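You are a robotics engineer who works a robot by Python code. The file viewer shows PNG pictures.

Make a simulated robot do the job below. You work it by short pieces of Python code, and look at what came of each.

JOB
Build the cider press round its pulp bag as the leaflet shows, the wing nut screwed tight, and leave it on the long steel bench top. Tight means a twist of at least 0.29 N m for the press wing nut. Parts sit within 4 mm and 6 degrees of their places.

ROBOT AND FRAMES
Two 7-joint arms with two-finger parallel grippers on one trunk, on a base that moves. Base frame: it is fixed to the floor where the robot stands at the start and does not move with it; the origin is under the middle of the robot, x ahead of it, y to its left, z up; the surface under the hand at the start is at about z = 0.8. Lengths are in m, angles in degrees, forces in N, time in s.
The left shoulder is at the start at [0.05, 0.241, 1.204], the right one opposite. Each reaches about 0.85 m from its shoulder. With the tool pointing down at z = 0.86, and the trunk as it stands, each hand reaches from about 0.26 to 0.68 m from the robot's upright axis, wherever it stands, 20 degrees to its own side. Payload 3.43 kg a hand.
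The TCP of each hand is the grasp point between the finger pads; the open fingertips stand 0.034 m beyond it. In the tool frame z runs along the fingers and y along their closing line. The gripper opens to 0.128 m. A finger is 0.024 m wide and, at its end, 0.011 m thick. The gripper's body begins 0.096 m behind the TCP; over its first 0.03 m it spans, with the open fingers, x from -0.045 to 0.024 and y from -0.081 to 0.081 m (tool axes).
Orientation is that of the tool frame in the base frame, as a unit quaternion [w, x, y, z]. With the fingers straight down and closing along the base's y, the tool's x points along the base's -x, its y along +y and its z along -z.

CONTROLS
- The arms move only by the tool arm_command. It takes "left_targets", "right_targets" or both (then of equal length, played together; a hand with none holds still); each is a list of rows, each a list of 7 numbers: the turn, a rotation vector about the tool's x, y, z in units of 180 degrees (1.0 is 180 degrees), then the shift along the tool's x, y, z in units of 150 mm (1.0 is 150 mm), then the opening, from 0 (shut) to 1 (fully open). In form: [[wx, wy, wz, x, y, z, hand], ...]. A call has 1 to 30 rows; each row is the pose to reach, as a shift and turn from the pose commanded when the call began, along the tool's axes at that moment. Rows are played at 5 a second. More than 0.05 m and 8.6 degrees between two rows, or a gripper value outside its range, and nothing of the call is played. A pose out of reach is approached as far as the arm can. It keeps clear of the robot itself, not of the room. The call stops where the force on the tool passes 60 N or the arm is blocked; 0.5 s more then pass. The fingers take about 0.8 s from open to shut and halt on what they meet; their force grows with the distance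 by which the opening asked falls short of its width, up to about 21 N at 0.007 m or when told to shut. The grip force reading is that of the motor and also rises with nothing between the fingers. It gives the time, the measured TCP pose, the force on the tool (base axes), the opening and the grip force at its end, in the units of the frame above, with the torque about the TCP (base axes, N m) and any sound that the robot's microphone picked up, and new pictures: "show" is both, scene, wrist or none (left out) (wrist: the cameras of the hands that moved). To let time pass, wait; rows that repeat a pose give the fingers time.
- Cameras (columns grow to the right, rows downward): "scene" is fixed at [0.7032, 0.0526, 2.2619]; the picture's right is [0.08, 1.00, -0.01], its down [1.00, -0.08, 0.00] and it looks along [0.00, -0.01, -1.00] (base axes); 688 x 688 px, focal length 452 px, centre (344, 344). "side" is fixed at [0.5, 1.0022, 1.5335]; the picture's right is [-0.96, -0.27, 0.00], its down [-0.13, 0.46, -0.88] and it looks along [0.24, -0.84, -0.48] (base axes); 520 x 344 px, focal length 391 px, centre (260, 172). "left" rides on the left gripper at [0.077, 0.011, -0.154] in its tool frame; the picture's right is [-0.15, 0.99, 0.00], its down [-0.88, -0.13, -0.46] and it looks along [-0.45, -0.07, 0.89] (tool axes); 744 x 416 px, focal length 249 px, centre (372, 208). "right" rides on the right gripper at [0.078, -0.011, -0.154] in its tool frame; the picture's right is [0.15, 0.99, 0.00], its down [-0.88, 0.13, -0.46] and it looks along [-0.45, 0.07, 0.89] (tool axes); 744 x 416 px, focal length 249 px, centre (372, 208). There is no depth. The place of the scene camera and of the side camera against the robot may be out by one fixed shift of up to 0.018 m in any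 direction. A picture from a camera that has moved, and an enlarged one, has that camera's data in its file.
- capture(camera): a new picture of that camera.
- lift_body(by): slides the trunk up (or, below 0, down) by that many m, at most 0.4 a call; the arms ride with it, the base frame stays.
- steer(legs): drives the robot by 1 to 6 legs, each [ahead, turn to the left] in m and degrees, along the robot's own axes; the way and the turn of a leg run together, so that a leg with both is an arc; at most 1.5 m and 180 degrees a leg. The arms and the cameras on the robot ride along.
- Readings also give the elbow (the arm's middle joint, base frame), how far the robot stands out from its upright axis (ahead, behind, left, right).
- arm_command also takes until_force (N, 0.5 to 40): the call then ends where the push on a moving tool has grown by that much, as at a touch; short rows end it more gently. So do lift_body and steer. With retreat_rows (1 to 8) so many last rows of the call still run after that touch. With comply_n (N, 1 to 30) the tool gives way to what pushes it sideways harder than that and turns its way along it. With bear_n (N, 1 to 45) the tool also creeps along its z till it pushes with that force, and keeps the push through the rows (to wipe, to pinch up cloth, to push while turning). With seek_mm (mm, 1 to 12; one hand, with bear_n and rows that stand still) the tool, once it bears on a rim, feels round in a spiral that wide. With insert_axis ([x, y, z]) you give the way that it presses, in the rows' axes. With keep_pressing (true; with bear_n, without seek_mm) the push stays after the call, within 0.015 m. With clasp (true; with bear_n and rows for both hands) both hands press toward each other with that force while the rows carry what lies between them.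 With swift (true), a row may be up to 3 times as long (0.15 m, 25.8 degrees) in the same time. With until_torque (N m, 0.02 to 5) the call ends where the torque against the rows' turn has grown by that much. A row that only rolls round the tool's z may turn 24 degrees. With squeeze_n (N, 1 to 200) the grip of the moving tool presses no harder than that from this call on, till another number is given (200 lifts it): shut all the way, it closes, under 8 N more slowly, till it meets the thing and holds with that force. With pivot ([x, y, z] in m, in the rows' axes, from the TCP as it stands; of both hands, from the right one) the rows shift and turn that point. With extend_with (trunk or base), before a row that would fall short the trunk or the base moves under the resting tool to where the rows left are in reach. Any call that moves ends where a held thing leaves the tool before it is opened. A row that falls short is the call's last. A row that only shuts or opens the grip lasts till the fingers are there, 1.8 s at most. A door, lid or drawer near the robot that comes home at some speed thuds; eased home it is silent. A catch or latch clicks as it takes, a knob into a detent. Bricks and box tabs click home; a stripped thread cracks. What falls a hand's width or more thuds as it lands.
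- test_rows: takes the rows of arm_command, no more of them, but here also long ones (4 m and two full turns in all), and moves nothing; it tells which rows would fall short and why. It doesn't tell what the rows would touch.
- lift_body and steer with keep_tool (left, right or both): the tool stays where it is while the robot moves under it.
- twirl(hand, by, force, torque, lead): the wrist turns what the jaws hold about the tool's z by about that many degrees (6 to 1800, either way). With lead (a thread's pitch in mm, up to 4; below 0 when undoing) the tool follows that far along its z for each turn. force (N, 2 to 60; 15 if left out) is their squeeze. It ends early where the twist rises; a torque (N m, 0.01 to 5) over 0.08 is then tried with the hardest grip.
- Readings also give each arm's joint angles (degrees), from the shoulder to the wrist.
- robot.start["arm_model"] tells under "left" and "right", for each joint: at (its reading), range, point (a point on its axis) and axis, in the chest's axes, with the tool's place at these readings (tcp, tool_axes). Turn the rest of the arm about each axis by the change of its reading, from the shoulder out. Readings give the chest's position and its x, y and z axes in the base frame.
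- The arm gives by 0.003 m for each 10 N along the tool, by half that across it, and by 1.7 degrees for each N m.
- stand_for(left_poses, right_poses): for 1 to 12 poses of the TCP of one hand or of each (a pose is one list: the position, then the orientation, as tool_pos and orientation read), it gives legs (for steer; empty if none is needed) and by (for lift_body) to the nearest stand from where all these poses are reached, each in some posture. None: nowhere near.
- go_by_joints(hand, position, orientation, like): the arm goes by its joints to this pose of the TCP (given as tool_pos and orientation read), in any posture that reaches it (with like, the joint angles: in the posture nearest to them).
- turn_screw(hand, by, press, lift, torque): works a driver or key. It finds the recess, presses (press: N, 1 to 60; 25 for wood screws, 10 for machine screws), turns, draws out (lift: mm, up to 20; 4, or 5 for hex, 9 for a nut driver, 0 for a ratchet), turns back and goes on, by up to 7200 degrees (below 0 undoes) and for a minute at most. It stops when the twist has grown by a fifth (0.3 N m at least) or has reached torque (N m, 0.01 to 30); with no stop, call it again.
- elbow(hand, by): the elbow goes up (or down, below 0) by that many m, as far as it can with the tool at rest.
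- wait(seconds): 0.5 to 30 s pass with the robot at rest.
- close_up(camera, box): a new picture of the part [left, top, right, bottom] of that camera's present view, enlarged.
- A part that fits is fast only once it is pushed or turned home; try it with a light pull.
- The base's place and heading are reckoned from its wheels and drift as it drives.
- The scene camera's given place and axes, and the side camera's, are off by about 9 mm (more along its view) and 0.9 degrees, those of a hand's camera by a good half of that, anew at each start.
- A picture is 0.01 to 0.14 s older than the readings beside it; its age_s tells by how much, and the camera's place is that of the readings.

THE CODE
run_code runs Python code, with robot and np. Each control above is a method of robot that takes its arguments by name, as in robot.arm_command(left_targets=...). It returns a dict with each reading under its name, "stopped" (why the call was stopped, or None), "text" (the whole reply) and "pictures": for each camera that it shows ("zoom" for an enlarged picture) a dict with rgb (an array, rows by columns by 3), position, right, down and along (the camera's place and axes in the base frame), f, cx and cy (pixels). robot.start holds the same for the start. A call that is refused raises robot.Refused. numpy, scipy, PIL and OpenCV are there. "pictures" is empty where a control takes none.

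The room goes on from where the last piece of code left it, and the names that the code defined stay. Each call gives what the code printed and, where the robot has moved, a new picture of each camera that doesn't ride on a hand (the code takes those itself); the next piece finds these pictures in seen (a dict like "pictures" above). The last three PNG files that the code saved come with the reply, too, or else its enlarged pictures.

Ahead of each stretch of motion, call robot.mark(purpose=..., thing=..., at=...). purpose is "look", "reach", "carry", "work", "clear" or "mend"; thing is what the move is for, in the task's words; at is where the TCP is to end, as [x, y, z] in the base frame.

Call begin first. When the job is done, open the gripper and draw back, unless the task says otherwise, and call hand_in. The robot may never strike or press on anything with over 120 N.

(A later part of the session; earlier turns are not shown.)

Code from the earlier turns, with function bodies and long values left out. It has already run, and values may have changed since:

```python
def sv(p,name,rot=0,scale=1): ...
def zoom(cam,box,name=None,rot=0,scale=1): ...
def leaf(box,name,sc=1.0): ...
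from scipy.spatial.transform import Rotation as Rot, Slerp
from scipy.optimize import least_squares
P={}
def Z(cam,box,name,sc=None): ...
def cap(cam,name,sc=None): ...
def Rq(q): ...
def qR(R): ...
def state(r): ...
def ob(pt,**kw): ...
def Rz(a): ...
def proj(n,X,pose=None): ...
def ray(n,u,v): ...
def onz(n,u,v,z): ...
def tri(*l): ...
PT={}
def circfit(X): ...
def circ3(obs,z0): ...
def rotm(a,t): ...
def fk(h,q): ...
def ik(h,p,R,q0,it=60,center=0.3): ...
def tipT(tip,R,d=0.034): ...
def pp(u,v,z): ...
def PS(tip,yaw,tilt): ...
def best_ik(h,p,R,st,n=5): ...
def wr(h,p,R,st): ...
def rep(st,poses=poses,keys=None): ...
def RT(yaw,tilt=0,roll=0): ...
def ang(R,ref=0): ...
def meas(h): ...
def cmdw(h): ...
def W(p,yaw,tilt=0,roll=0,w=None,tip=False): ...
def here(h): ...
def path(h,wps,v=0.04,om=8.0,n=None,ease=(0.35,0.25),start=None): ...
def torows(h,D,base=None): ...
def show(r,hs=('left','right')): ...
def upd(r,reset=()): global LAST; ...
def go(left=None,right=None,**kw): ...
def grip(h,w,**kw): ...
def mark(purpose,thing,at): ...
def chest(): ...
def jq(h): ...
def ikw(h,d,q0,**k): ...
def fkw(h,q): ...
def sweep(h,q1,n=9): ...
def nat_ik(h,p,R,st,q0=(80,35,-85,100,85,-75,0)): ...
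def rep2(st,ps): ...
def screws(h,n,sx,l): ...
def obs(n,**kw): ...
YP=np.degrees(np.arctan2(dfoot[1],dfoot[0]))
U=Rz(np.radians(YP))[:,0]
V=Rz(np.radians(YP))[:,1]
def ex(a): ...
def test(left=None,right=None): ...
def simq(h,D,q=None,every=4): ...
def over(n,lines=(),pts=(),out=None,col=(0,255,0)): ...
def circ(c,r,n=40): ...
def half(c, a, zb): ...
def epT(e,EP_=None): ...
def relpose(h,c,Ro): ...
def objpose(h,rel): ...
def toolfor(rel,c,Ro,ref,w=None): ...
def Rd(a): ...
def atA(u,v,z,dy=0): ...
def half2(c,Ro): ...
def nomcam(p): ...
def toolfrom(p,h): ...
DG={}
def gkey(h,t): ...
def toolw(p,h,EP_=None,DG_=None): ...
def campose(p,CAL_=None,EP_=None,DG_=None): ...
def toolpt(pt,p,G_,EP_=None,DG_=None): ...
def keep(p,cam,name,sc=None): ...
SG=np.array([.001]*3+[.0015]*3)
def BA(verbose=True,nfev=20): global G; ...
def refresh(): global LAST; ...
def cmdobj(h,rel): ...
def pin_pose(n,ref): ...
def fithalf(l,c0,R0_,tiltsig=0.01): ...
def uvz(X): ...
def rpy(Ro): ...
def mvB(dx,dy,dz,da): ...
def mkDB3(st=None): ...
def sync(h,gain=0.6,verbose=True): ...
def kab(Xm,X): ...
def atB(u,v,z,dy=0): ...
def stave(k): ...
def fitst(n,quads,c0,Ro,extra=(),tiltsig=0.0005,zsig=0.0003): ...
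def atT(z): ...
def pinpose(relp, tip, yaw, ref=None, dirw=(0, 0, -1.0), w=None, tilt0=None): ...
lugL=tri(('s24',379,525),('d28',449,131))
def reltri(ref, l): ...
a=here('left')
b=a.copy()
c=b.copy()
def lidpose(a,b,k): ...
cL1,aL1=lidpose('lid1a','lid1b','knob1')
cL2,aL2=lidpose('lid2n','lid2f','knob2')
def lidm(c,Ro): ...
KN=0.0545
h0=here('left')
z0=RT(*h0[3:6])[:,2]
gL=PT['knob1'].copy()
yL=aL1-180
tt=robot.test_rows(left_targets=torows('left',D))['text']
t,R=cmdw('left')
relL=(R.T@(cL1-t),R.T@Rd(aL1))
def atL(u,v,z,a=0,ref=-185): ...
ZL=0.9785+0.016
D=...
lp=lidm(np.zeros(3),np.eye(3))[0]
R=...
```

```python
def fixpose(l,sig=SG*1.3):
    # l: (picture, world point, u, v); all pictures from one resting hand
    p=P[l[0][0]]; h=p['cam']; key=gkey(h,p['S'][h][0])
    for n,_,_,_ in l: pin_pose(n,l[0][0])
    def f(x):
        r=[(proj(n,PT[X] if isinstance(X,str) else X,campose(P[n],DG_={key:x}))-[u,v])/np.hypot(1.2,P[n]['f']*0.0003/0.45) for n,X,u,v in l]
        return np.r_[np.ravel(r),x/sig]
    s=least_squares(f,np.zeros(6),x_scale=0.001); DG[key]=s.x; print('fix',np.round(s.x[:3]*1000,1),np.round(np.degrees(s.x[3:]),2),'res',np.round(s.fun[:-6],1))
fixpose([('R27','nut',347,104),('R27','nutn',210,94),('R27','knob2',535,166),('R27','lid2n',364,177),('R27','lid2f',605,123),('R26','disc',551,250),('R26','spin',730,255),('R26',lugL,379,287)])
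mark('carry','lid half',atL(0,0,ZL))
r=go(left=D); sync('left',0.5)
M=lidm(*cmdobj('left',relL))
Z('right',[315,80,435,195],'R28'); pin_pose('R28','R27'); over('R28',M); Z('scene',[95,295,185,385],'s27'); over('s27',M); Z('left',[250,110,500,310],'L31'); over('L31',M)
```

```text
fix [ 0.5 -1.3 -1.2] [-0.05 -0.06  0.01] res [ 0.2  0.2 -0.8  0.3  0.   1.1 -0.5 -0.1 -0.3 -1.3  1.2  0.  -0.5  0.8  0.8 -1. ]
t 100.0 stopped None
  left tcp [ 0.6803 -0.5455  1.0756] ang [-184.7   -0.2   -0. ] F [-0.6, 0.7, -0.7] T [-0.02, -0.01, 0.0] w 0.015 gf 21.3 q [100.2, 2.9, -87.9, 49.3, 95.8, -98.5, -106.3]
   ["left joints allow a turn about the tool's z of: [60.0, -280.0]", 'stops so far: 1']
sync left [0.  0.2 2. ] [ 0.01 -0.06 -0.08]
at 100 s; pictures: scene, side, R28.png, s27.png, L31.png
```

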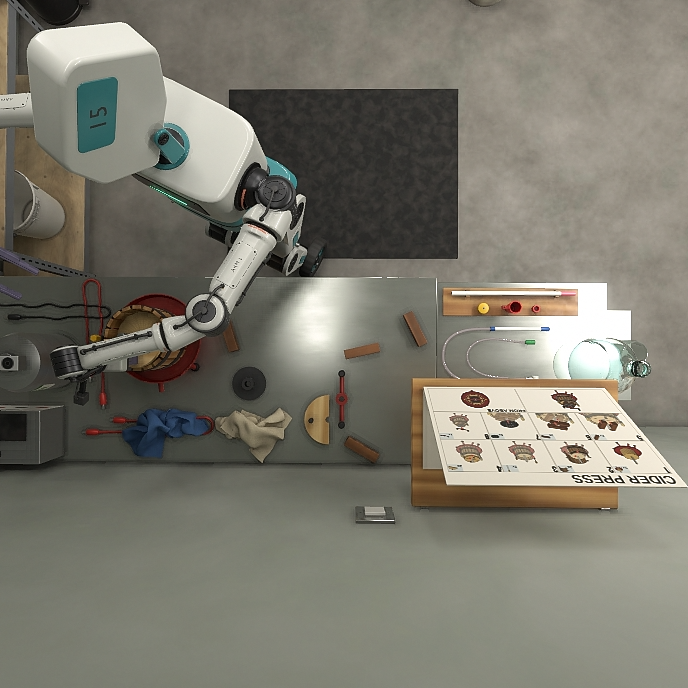

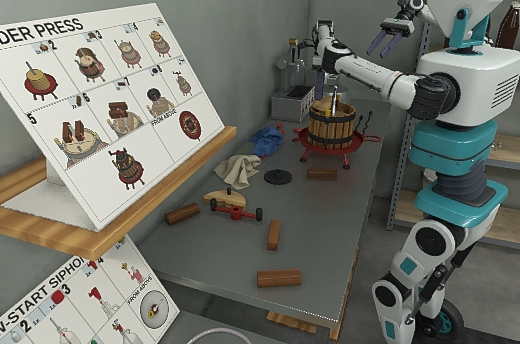

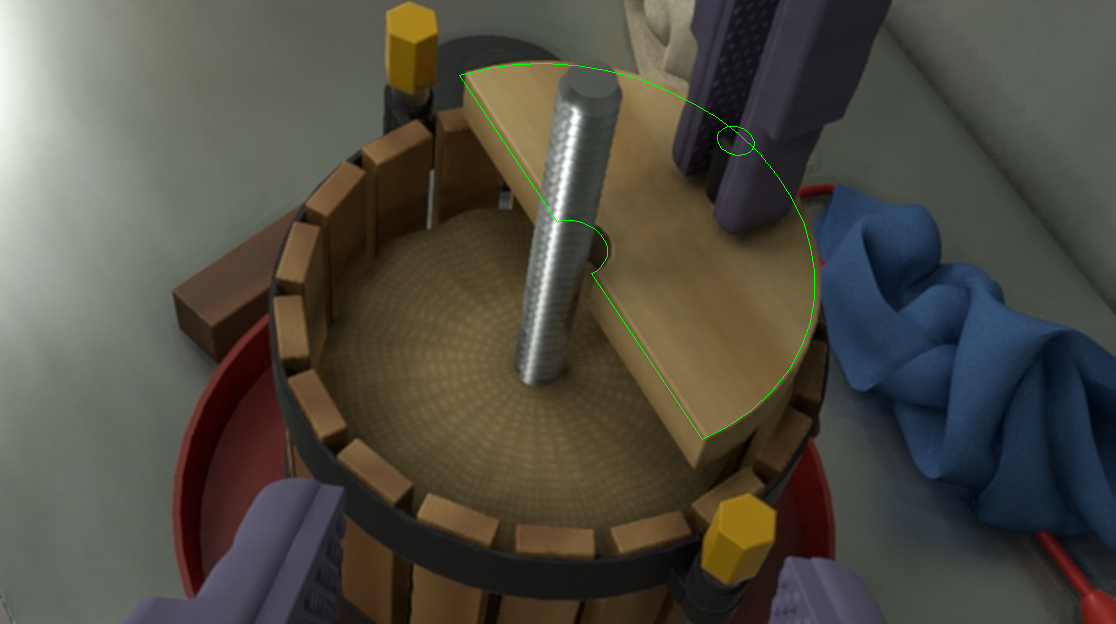

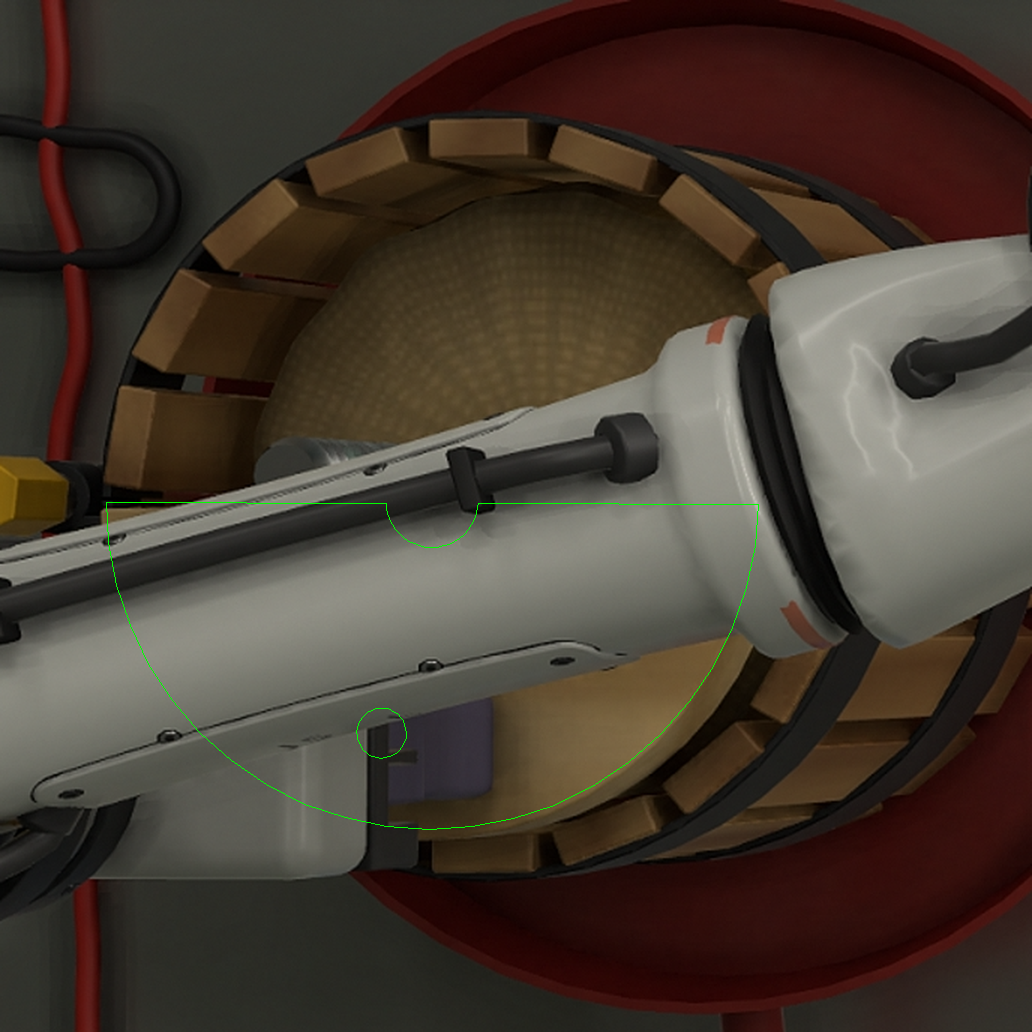

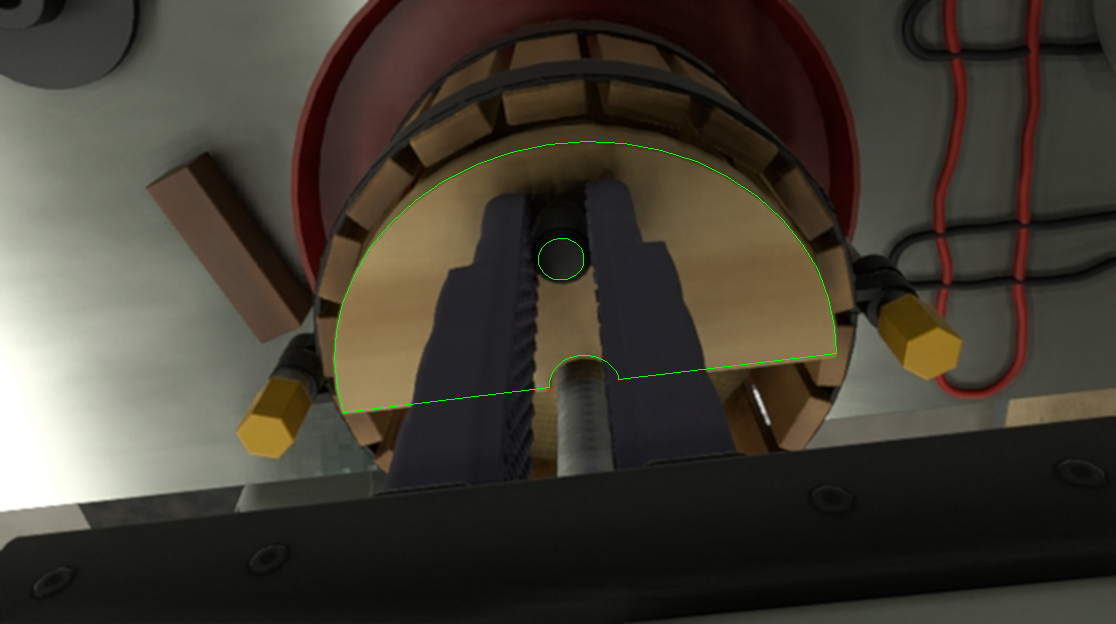

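```python
def fitobj(l,c0,Ro,tiltsig=0.004,zsig=0.002,yawsig=0.03):
    def f(x):
        R_=Rot.from_rotvec(x[3:]).as_matrix()@Ro; r=[]
        for n_,k,u,v in l: r+=list((proj(n_,c0+x[:3]+R_@np.array(k,float))-[u,v])/1.5)
        return np.r_[r,x[3:5]/tiltsig,x[2]/zsig,x[5]/yawsig,x[:2]/0.01]
    s=least_squares(f,np.zeros(6),x_scale=0.001); print('res',np.round(s.fun[:2*len(l)]*1.5,1),'shift',np.round(s.x[:3]*1000,1),np.round(np.degrees(s.x[3:]),2)); return c0+s.x[:3],Rot.from_rotvec(s.x[3:]).as_matrix()@Ro
LP,LM=(0.0006,0.0779,0),(0.0006,-0.0779,0)
c1,R1=fitobj([('R28',LP,465,75),('R28',LM,702,441),('s27',LM,101,510),('R28',(0.0006,-0.011,0),595,274)],*cmdobj('left',relL)); print(uvz(c1),rpy(R1))
t,R=cmdw('left'); relL=(R.T@(c1-t),R.T@R1)
D=path('left',[atL(0.0009,-0.0002,1.027),atL(0.0008,-0.0002,0.986)],v=0.007)
r=go(left=D,until_force=2.5); refresh()
print(uvz(objpose('left',relL)[0]))
M=lidm(pp(0,0,ZL),Rd(YP))
Z('right',[315,80,435,195],'R29'); pin_pose('R29','R27'); over('R29',M); Z('left',[250,110,500,310],'L32')
```

```text
res [-0.4  0.3  4.2 -0.5  1.9 -3.3  1.  -0. ] shift [ 1.1 -0.9  0.1] [ 0.03 -0.   -0.16]
[ 0.0052 -0.0007  1.0361] [-4.8532 -0.0275  0.038 ]
  off by 0.0111
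t 102.5 stopped stopped in row 9 (left hand): the force on the tool changed by as much as was asked; the commanded pose now lies on the row's line, as far along as the tool got
  left tcp [ 0.6753 -0.5456  1.035 ] ang [-184.2   -0.3    0.1] F [-0.7, -0.4, 0.0] T [-0.05, -0.02, 0.02] w 0.015 gf 20.8 q [97.1, 4.6, -90.2, 54.0, 95.3, -94.3, -103.3]
   ["left joints allow a turn about the tool's z of: [60.0, -280.0]", 'stops so far: 1', "stopped in row 9 (left hand): the force on the tool changed by as much as was asked; the commanded pose now lies on the row's line, as far along as the tool got"]
[ 0.0026 -0.0016  0.9968]
at 103 s; pictures: scene, side, R29.png, L32.png
```

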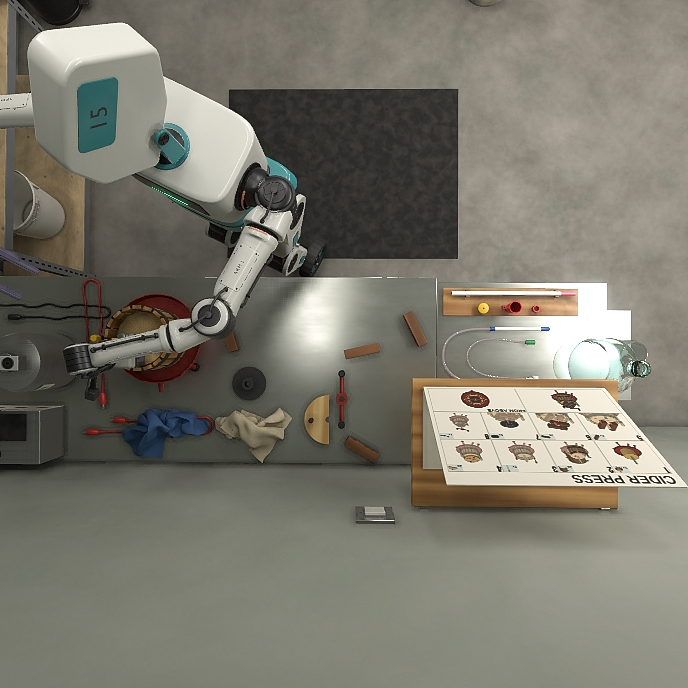

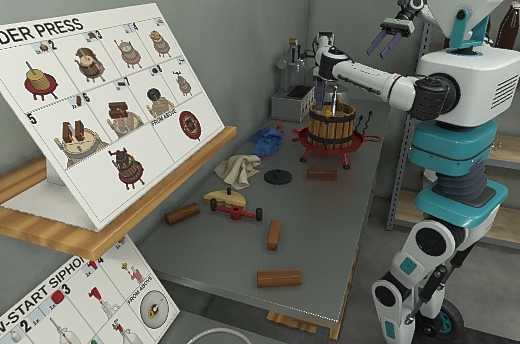

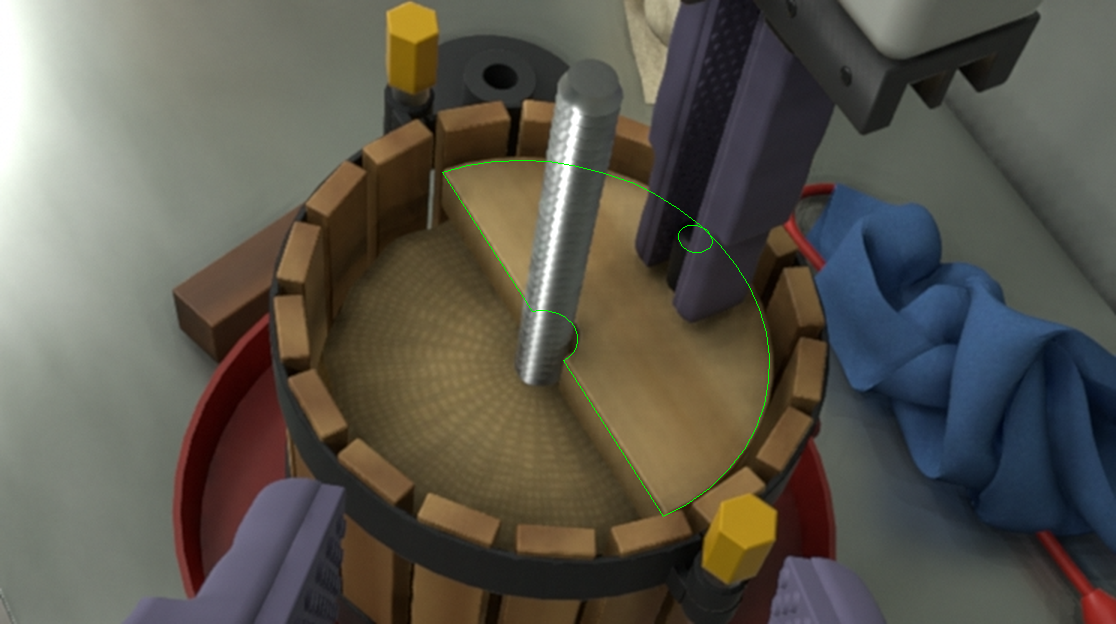

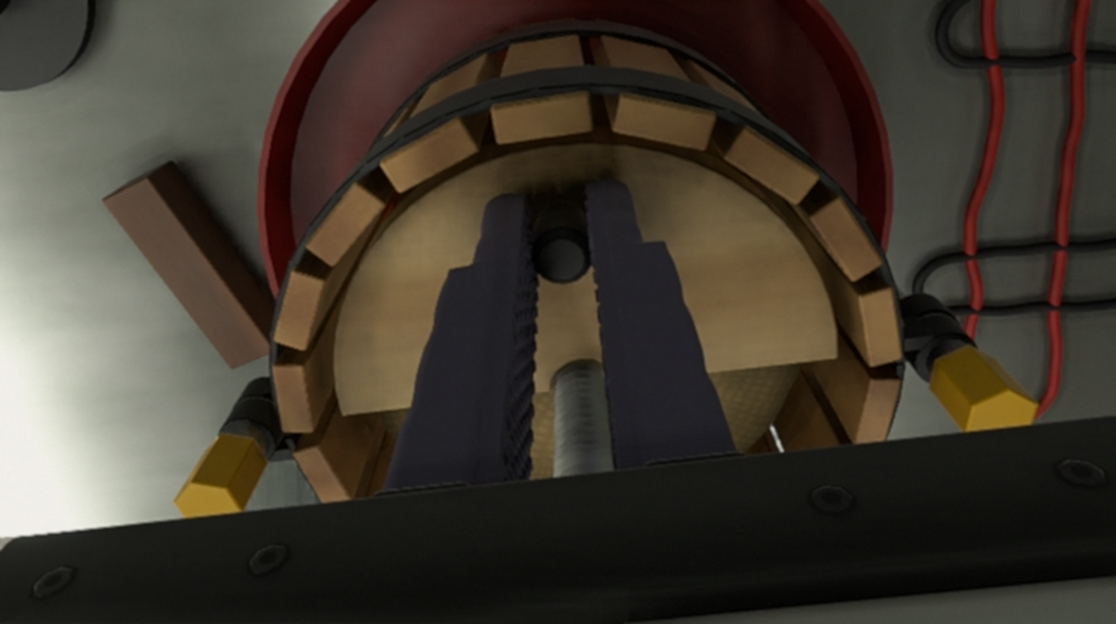

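```python
h0=here('left')
mark('clear','lid half',h0[:3]+[0,0,0.055])
r=grip('left',0.03); sync('left',0.7); h0=here('left')
gL=PT['knob2'].copy(); gL[2]=cL2[2]+0.003; yL=aL2
mark('reach','lid half',gL+[0,0,0.034])
D=path('left',[W(h0[:3]+[0,0,0.05],h0[3],0),W([0.77,-0.37,1.07],-150,0,w=0.04),W(gL+[-0.015,-0.035,0.10],yL-6,0,tip=True),W(gL+[0,0,0.04],yL,0,tip=True)])
tt=robot.test_rows(left_targets=torows('left',np.r_[D,[W(gL,yL,0,w=0.03,tip=True)]]))['text']; print(len(D),tt)
if 'every row' in tt:
    r=go(left=D); sync('left',0.7)
    Z('left',[250,110,500,290],'L33'); over('L33',lidm(cL2,Rd(aL2))); Z('scene',[95,295,185,385],'s28'); over('s28',lidm(pp(0,0,ZL),Rd(YP)))
```

```text
t 103.3 stopped None
  left tcp [ 0.6754 -0.5446  1.0345] ang [-184.2   -0.3    0.1] F [0.7, 0.7, -1.0] T [0.04, 0.03, 0.0] w 0.03 gf 0.1 q [97.1, 4.7, -90.2, 54.3, 95.3, -94.3, -103.0]
   ["left joints allow a turn about the tool's z of: [60.0, -280.0]", 'stops so far: 1']
sync left [-0.8  0.8 -0.1] [0.11 0.08 0.01]
18 every row is in reach
t 107.3 stopped None
  left tcp [ 0.9128 -0.0919  0.893 ] ang [-94.9   0.2  -0.2] F [-0.3, 1.1, 0.3] T [-0.01, 0.02, 0.04] w 0.0398 gf 0.1 q [82.4, 53.9, -93.5, 45.6, 93.9, -80.1, -72.0]
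   ["left joints allow a turn about the tool's z of: [100.0, -240.0]", 'stops so far: 1']
sync left [ 0.8  1.1 -0.3] [-0.36  0.29  0.01]
at 107 s; pictures: scene, side, L33.png, s28.png
```

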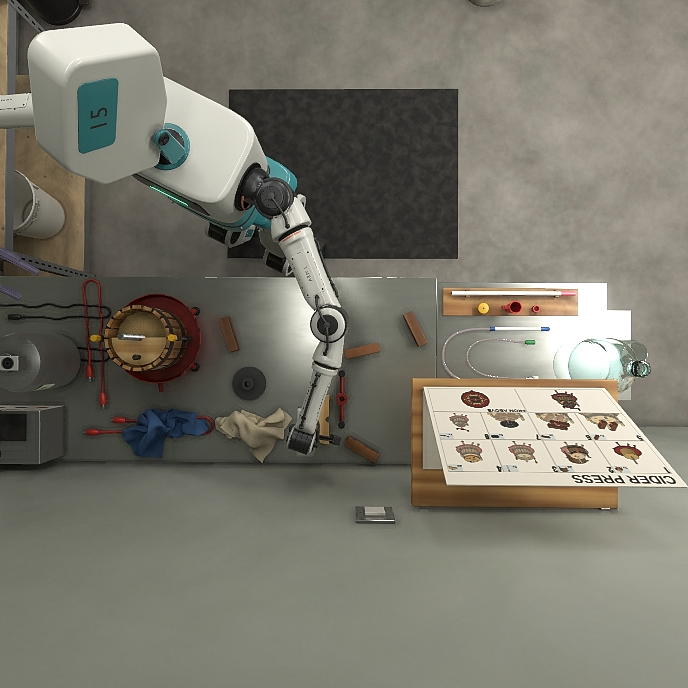

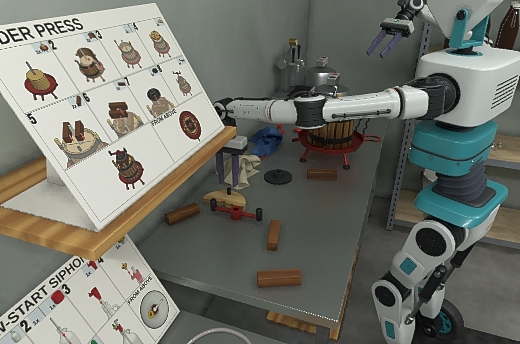

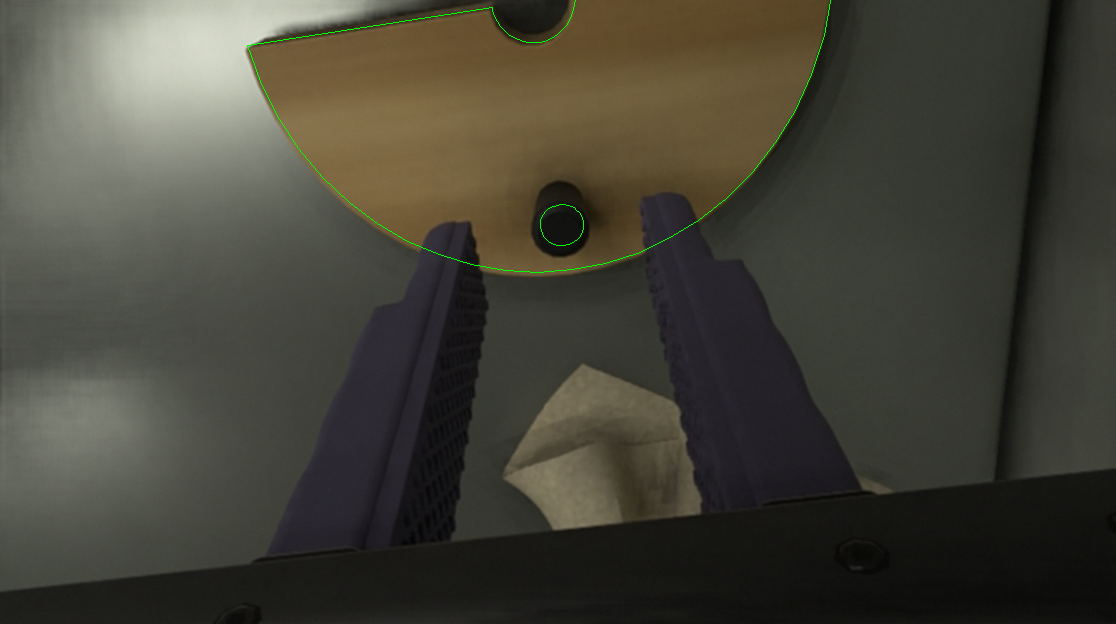

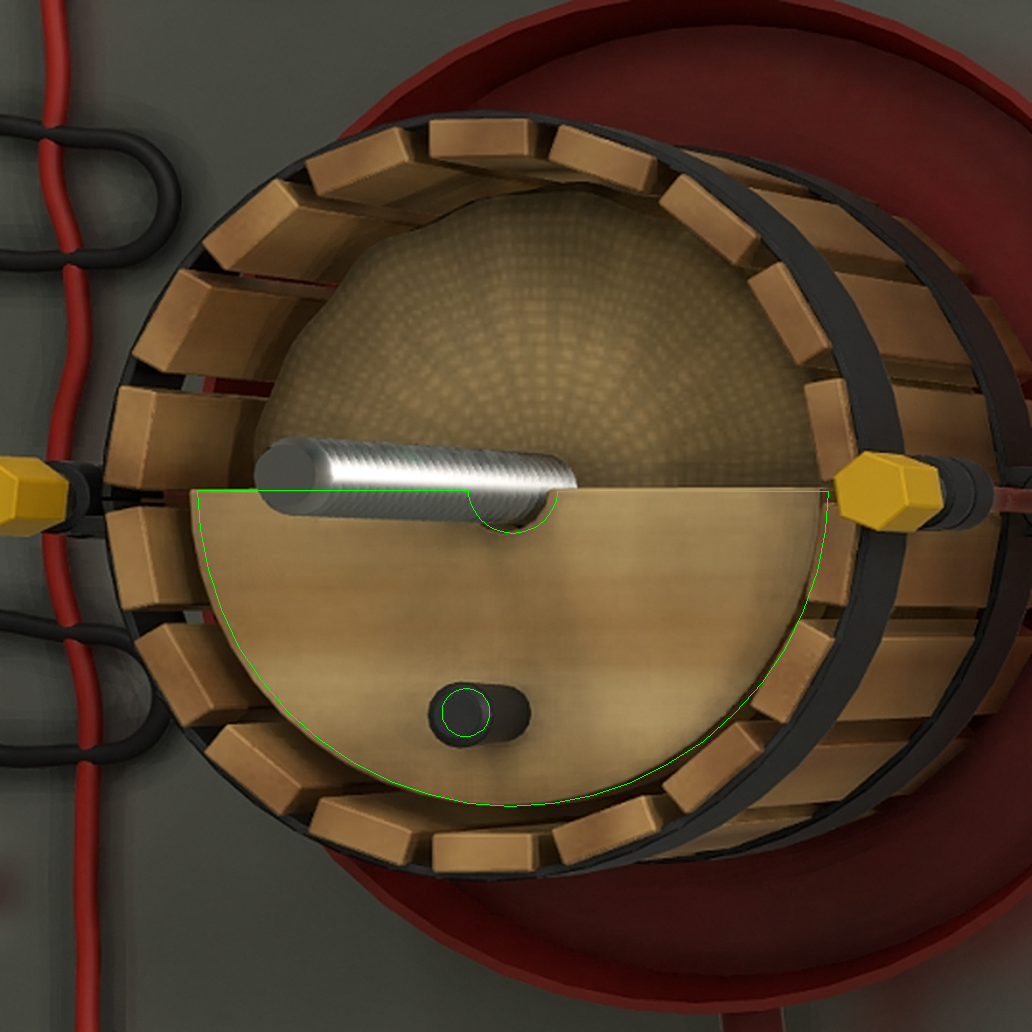

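```python
r=go(left=path('left',[W(gL+[0,-0.0004,0.0003],yL,0,w=0.032,tip=True)],v=0.025))
r=grip('left',0); sync('left',0.4)
Z('left',[250,60,500,290],'L34'); over('L34',lidm(cL2,Rd(aL2)))
t,R=cmdw('left'); relL=(R.T@(cL2-t),R.T@Rd(aL2))
def atL(u,v,z,a=180,ref=-185): return toolfor(relL,pp(u,v,z),Rd(YP+a),ref,w=0)
ZL=0.996
D=path('left',[toolfor(relL,cL2+[-0.008,-0.005,0.06],Rd(aL2),-95,w=0),atL(0.10,0.36,1.0,225,-140),atL(-0.025,0.21,1.068,185),atL(-0.032,0.06,1.068),atL(-0.016,0.002,1.06),atL(-0.004,0,1.035)],v=0.04)
for d in D:
    R=RT(*d[3:6]); X=lp@(R@relL[1]).T+d[:3]+R@relL[0]; o=uvz(d[:3]+R@relL[0]); print(np.round([o[0],o[1],o[2]-0.016],3),round(d[3]),end=' ')
tt=robot.test_rows(left_targets=torows('left',D))['text']; print(len(D),tt)
```

```text
t 108.5 stopped None
  left tcp [ 0.914  -0.0944  0.8551] ang [-95.   -0.3   0.1] F [0.2, -0.1, 1.3] T [0.05, -0.01, 0.0] w 0.0321 gf 0.0 q [77.6, 51.8, -92.8, 42.6, 93.7, -75.8, -72.9]
   ["left joints allow a turn about the tool's z of: [100.0, -240.0]", 'stops so far: 1']
t 109.2 stopped None
  left tcp [ 0.914  -0.0945  0.8552] ang [-95.   -0.3   0.1] F [-1.1, 0.0, -0.3] T [-0.01, -0.05, 0.02] w 0.0149 gf 20.9 q [77.6, 51.7, -92.8, 42.5, 93.7, -75.8, -73.0]
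   ["left joints allow a turn about the tool's z of: [100.0, -240.0]", 'stops so far: 1']
sync left [1.5 0.5 0.8] [ 0.25 -0.09 -0.05]
[0.256 0.525 0.814] -95 [0.253 0.522 0.842] -95 [0.242 0.514 0.878] -96 [0.223 0.496 0.904] -100 [0.201 0.474 0.923] -107 [0.179 0.45  0.938] -114 [0.156 0.425 0.951] -122 [0.133 0.398 0.964] -129 [0.109 0.371 0.978] -137 [0.085 0.344 0.994] -144 [0.061 0.32  1.009] -152 [0.036 0.296 1.023] -160 [0.011 0.27  1.037] -168 [-0.013  0.238  1.048] -176 [-0.027  0.197  1.052] -181 [-0.032  0.156  1.052] -183 [-0.033  0.115  1.052] -184 [-0.033  0.075  1.052] -185 [-0.028  0.036  1.051] -185 [-0.018  0.004  1.046] -185 [-0.008 -0.     1.028] -185 [-0.004 -0.     1.019] -185 22 every row is in reach
at 109 s; pictures: scene, side, L34.png
```

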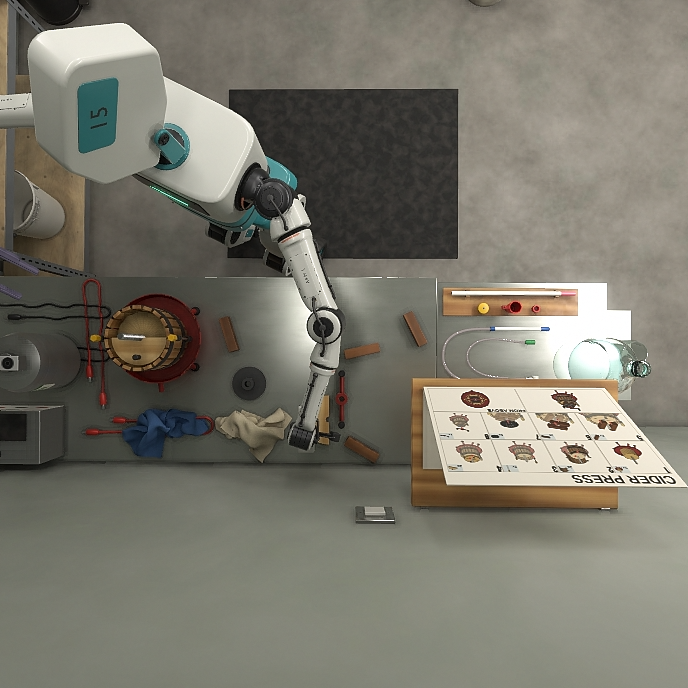

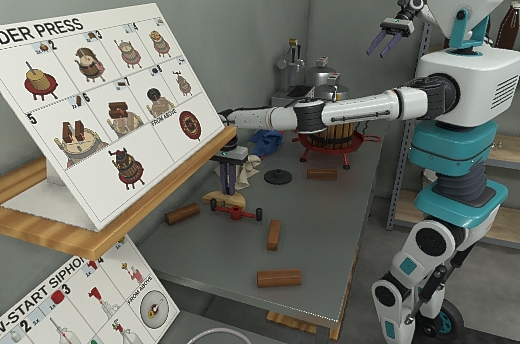

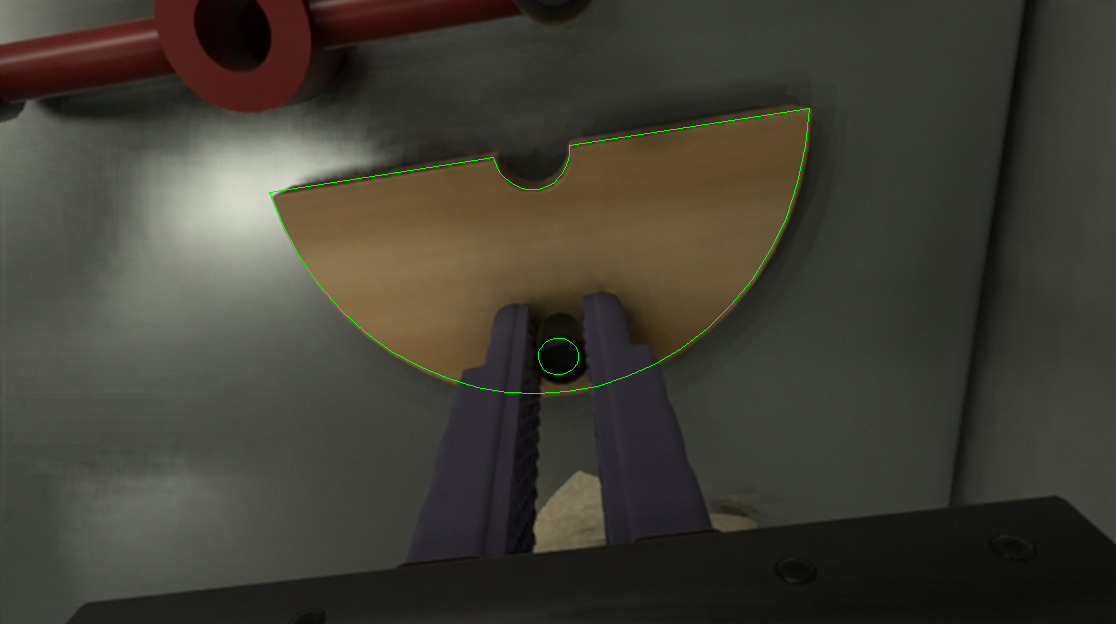

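```python
mark('carry','lid half',atL(0,0,ZL))
r=go(left=D); sync('left',0.5)
M=lidm(*cmdobj('left',relL))
Z('right',[315,80,435,195],'R30'); pin_pose('R30','R27'); over('R30',M); Z('scene',[95,295,185,385],'s29'); over('s29',M); Z('side',[305,90,360,130],'d31'); over('d31',M)
```

```text
t 113.9 stopped None
  left tcp [ 0.5583 -0.5349  1.0705] ang [-184.9   -0.1   -0.2] F [0.4, 0.5, -1.0] T [-0.02, 0.03, -0.01] w 0.015 gf 21.4 q [102.0, 6.4, -88.3, 78.1, 101.0, -95.6, -81.1]
   ["left joints allow a turn about the tool's z of: [90.0, -260.0]", 'stops so far: 1']
sync left [-4.  -0.4 -1.1] [ 0.29  0.16 -0.06]
at 114 s; pictures: scene, side, R30.png, s29.png, d31.png
```

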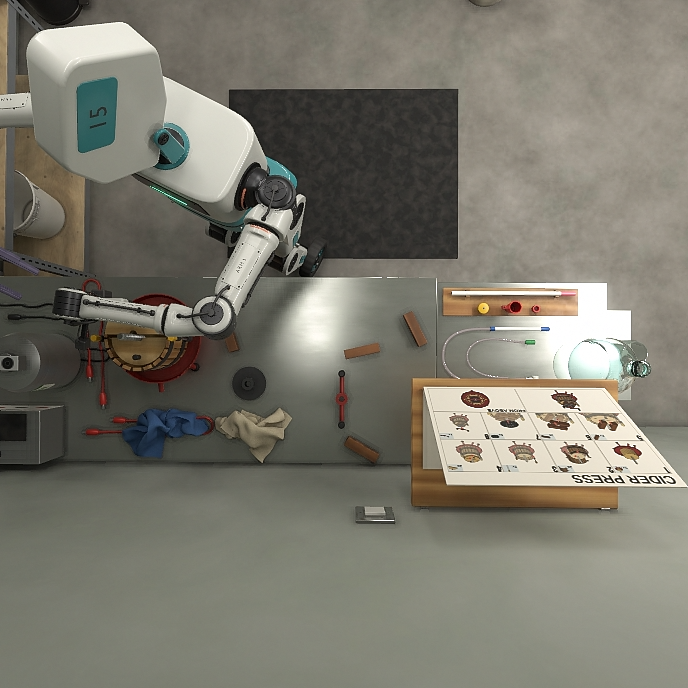

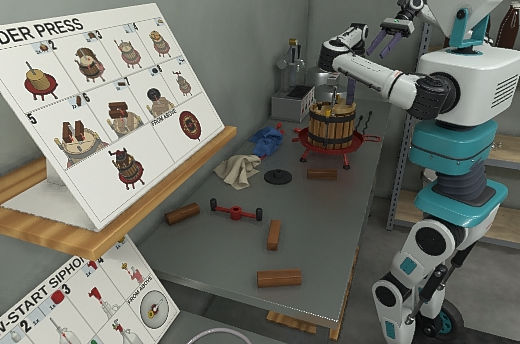

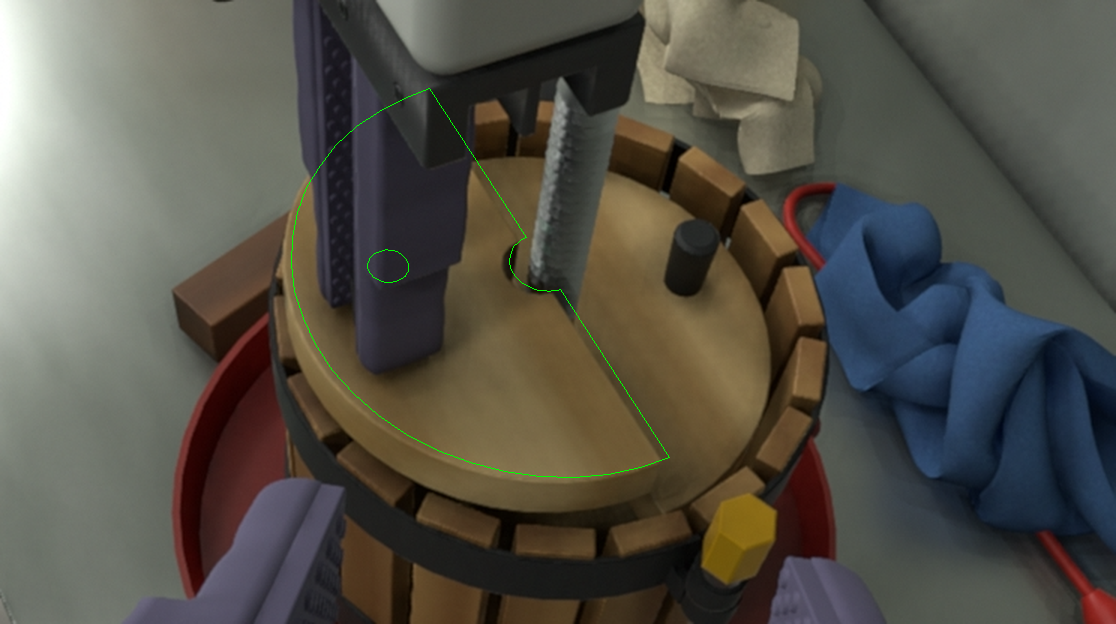

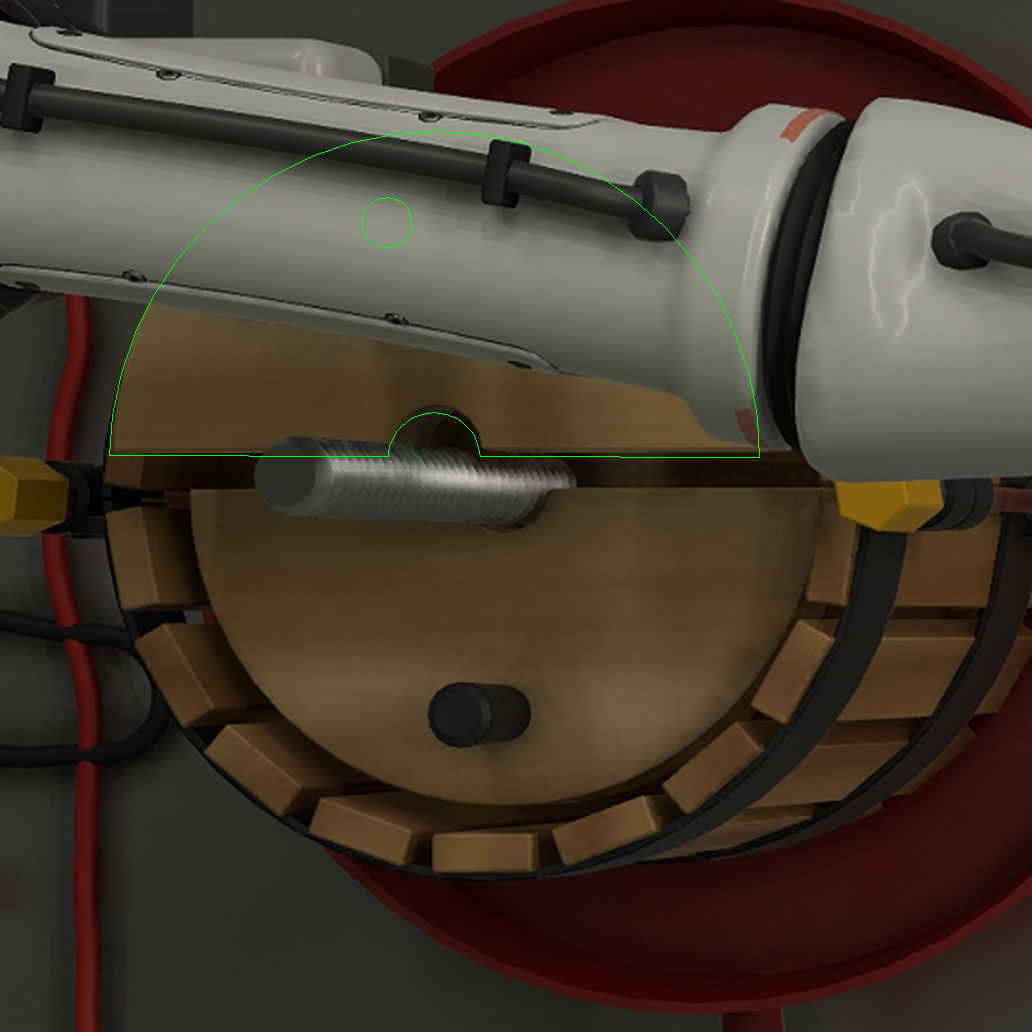

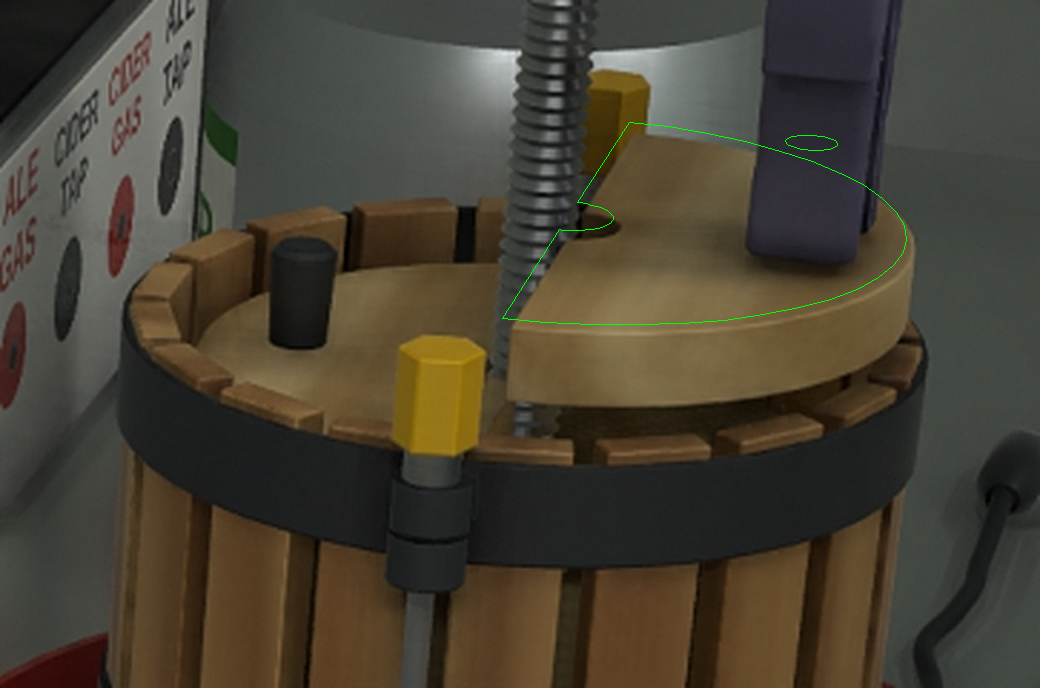

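```python
c1,R1=fitobj([('R30',LP,662,464),('d31',LP,634,135),('d31',LM,511,327),('s29',LP,109,452),('s29',(0.0006,-0.011,0),481,451),('R30',(0.0006,0.011,0),555,295)],*cmdobj('left',relL)); print(uvz(c1),rpy(R1))
t,R=cmdw('left'); relL=(R.T@(c1-t),R.T@R1)
D=path('left',[atL(-0.0012,-0.0006,1.028),atL(-0.0008,-0.0006,0.988)],v=0.007)
r=go(left=D,until_force=2.5); refresh()
print(uvz(objpose('left',relL)[0]))
Z('right',[315,80,435,195],'R31'); pin_pose('R31','R27'); Z('scene',[95,295,185,385],'s30')
```

```text
res [ 3.1  1.1  0.  -3.5 -0.6 -0.3  3.5 -1.7  1.  -1.1  0.7  2.2] shift [-1.6 -0.4 -2.2] [ 0.16 -0.01  0.22]
[-0.0077 -0.0008  1.0322] [175.5271  -0.0906  -0.2968]
t 116.6 stopped stopped in row 9 (left hand): the force on the tool changed by as much as was asked; the commanded pose now lies on the row's line, as far along as the tool got
  left tcp [ 0.5658 -0.5358  1.034 ] ang [-184.7   -0.1    0.2] F [0.2, -0.8, -0.1] T [0.04, 0.03, -0.01] w 0.0149 gf 20.8 q [98.1, 7.6, -89.9, 79.2, 97.5, -92.4, -81.6]
   ["left joints allow a turn about the tool's z of: [90.0, -260.0]", 'stops so far: 1', "stopped in row 9 (left hand): the force on the tool changed by as much as was asked; the commanded pose now lies on the row's line, as far along as the tool got"]
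[0.0007 0.     0.9945]
at 117 s; pictures: scene, side, R31.png, s30.png
```

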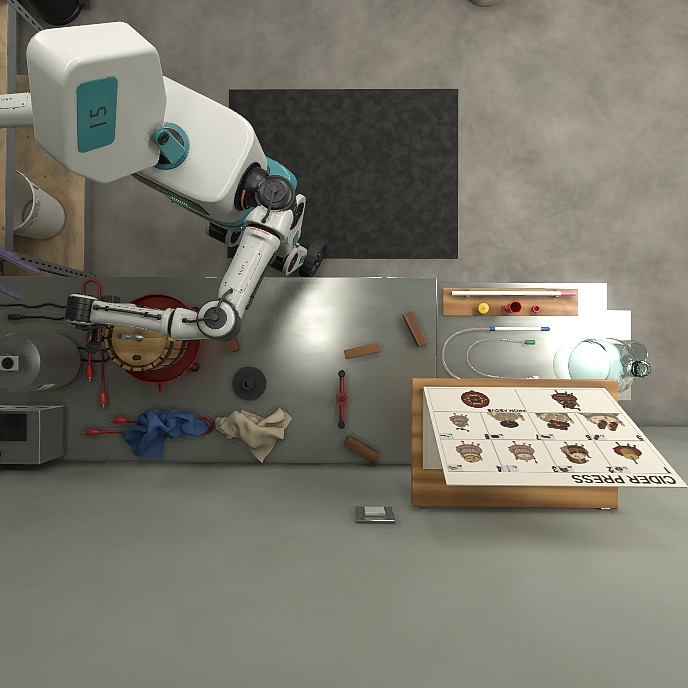

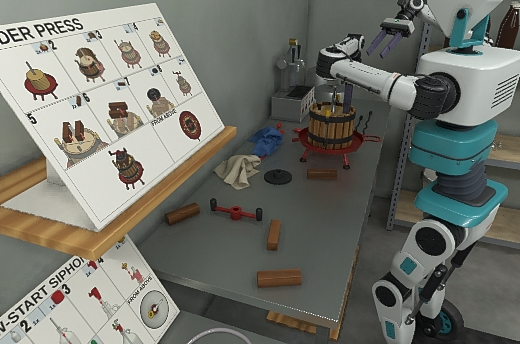

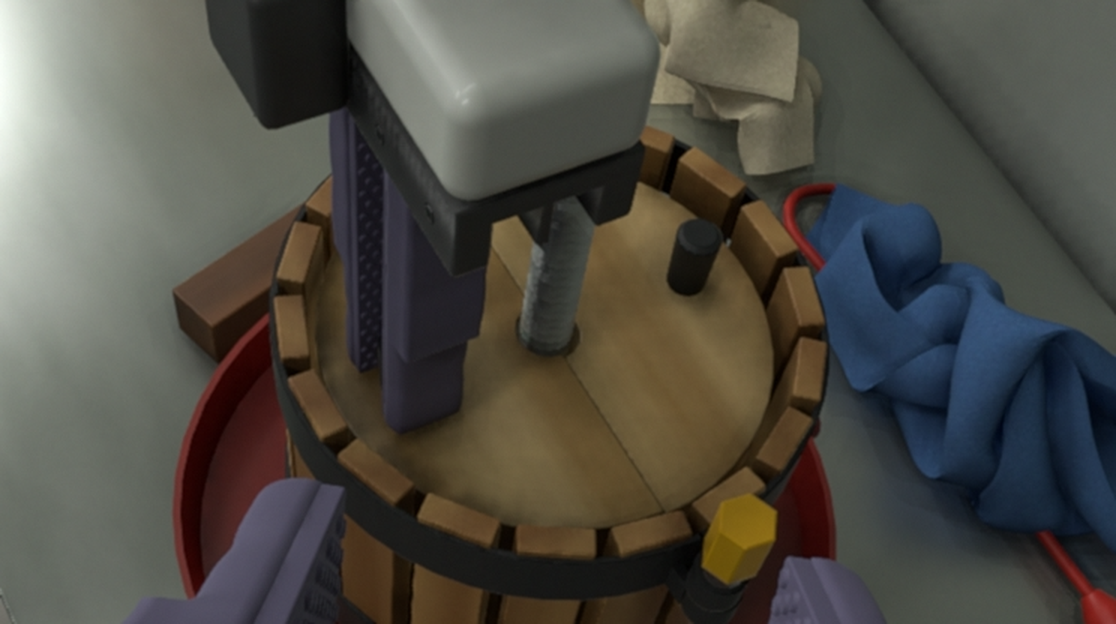

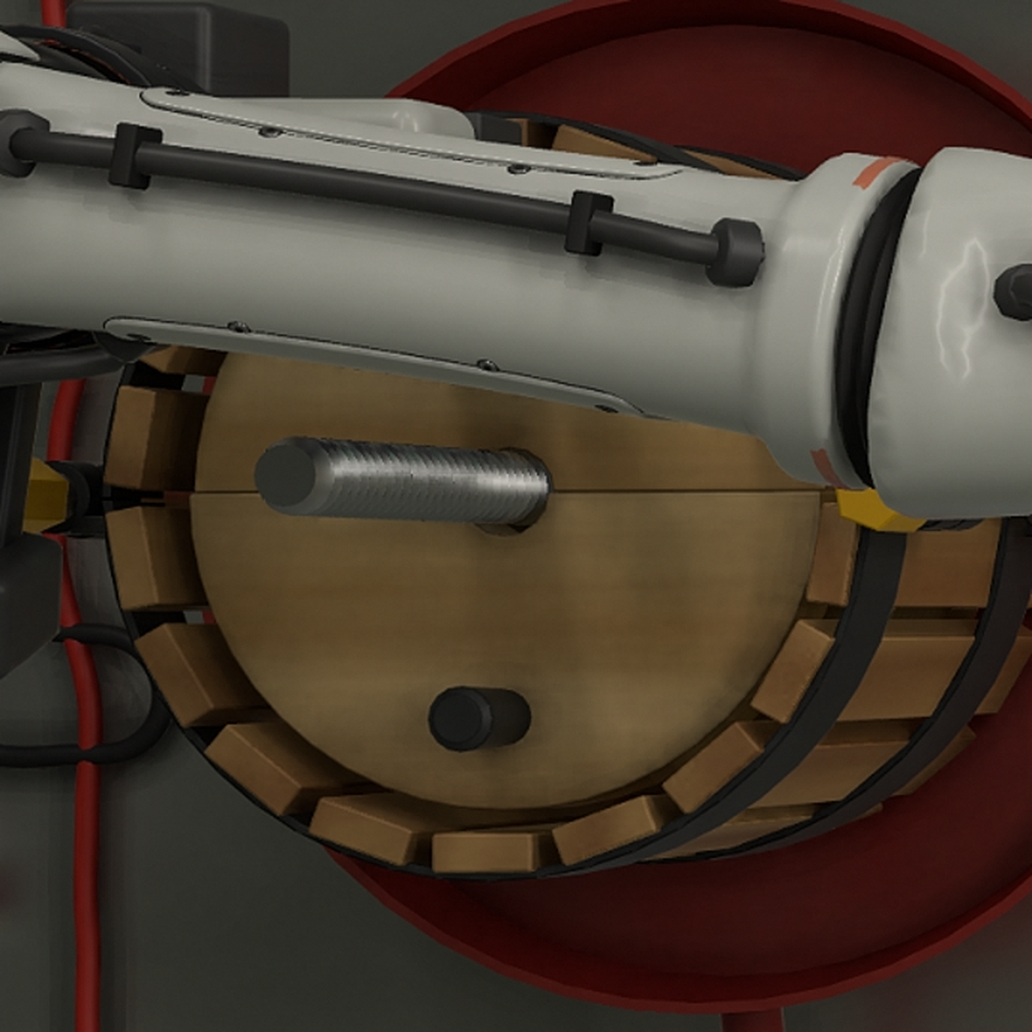

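```python
BL,BW,BH_=0.1108,0.0291,0.0283
def blk(k):
    X=np.array([PT[k+s] for s in 'abcd']); c=X.mean(0); e=[X[1]-X[0],X[2]-X[1]]; e2_=[X[2]-X[3],X[3]-X[0]]
    i=int(np.linalg.norm(e[1])>np.linalg.norm(e[0])); d=(e[i]+e2_[i])/2; print(k,c,np.linalg.norm(d),np.linalg.norm((e[1-i]+e2_[1-i])/2))
    return c,np.degrees(np.arctan2(d[1],d[0]))
BK={k:blk(k) for k in('b1','b2','b3','b4')}; print({k:round(v[1],1) for k,v in BK.items()})
def BC(i,j,k=0): return (i*BL/2,j*BW/2,-k*BH_)
def blkm(c,Ro): return [np.array([BC(1,1),BC(1,-1),BC(-1,-1),BC(-1,1),BC(1,1)])@Ro.T+c]
h0=here('left')
mark('clear','lid half',h0[:3]+[0,0,0.055])
r=grip('left',0.03); sync('left',0.7); h0=here('left')
cb,ab=BK['b1']; g=cb-0.030*ex(ab); g[2]=0.809; yb=ab-180
mark('reach','block',g+[0,0,0.034])
D=path('left',[W(h0[:3]+[0,0,0.05],h0[3],0),W([0.555,-0.42,1.085],-178,0,w=0.05),W([g[0]-0.005,g[1]-0.003,0.97],yb,0,tip=True),W(g+[0,0,0.05],yb,0,tip=True),W(g,yb,0,tip=True)])
for d in D: print(np.round(uvz(d[:3]-[0,0,0.034]),3),end=' ')
tt=robot.test_rows(left_targets=torows('left',D))['text']; print(len(D),tt)
```

```text
b1 [ 0.6214 -0.3346  0.8283] 0.1107206897830521 0.028599618553112657
b2 [0.7071 0.0848 0.8283] 0.11059207168881637 0.02894848268614048
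b3 [0.6507 0.2587 0.8283] 0.1109898368246497 0.028468988003082757
b4 [1.0186 0.0587 0.8283] 0.11129172142880095 0.02861552588272001
{'b1': np.float64(12.6), 'b2': np.float64(98.1), 'b3': np.float64(21.2), 'b4': np.float64(55.1)}
t 117.3 stopped None
  left tcp [ 0.5659 -0.5357  1.0339] ang [-184.7   -0.1    0.2] F [0.3, 0.5, 0.7] T [0.01, 0.0, -0.03] w 0.0299 gf 0.0 q [98.1, 7.6, -89.9, 79.2, 97.5, -92.4, -81.6]
   ["left joints allow a turn about the tool's z of: [90.0, -260.0]", 'stops so far: 1']
sync left [0.1 1.1 0.2] [-0.02 -0.04 -0.  ]
[-0.054  0.     1.014] [-0.054  0.     1.041] [-0.059  0.029  1.051] [-0.067  0.066  1.051] [-0.073  0.104  1.051] [-0.071  0.14   1.042] [-0.061  0.168  1.018] [-0.051  0.188  0.986] [-0.046  0.194  0.949] [-0.044  0.195  0.911] [-0.043  0.196  0.872] [-0.043  0.196  0.84 ] [-0.043  0.196  0.819] [-0.043  0.196  0.809] 14 every row is in reach
at 117 s; pictures: scene, side
```

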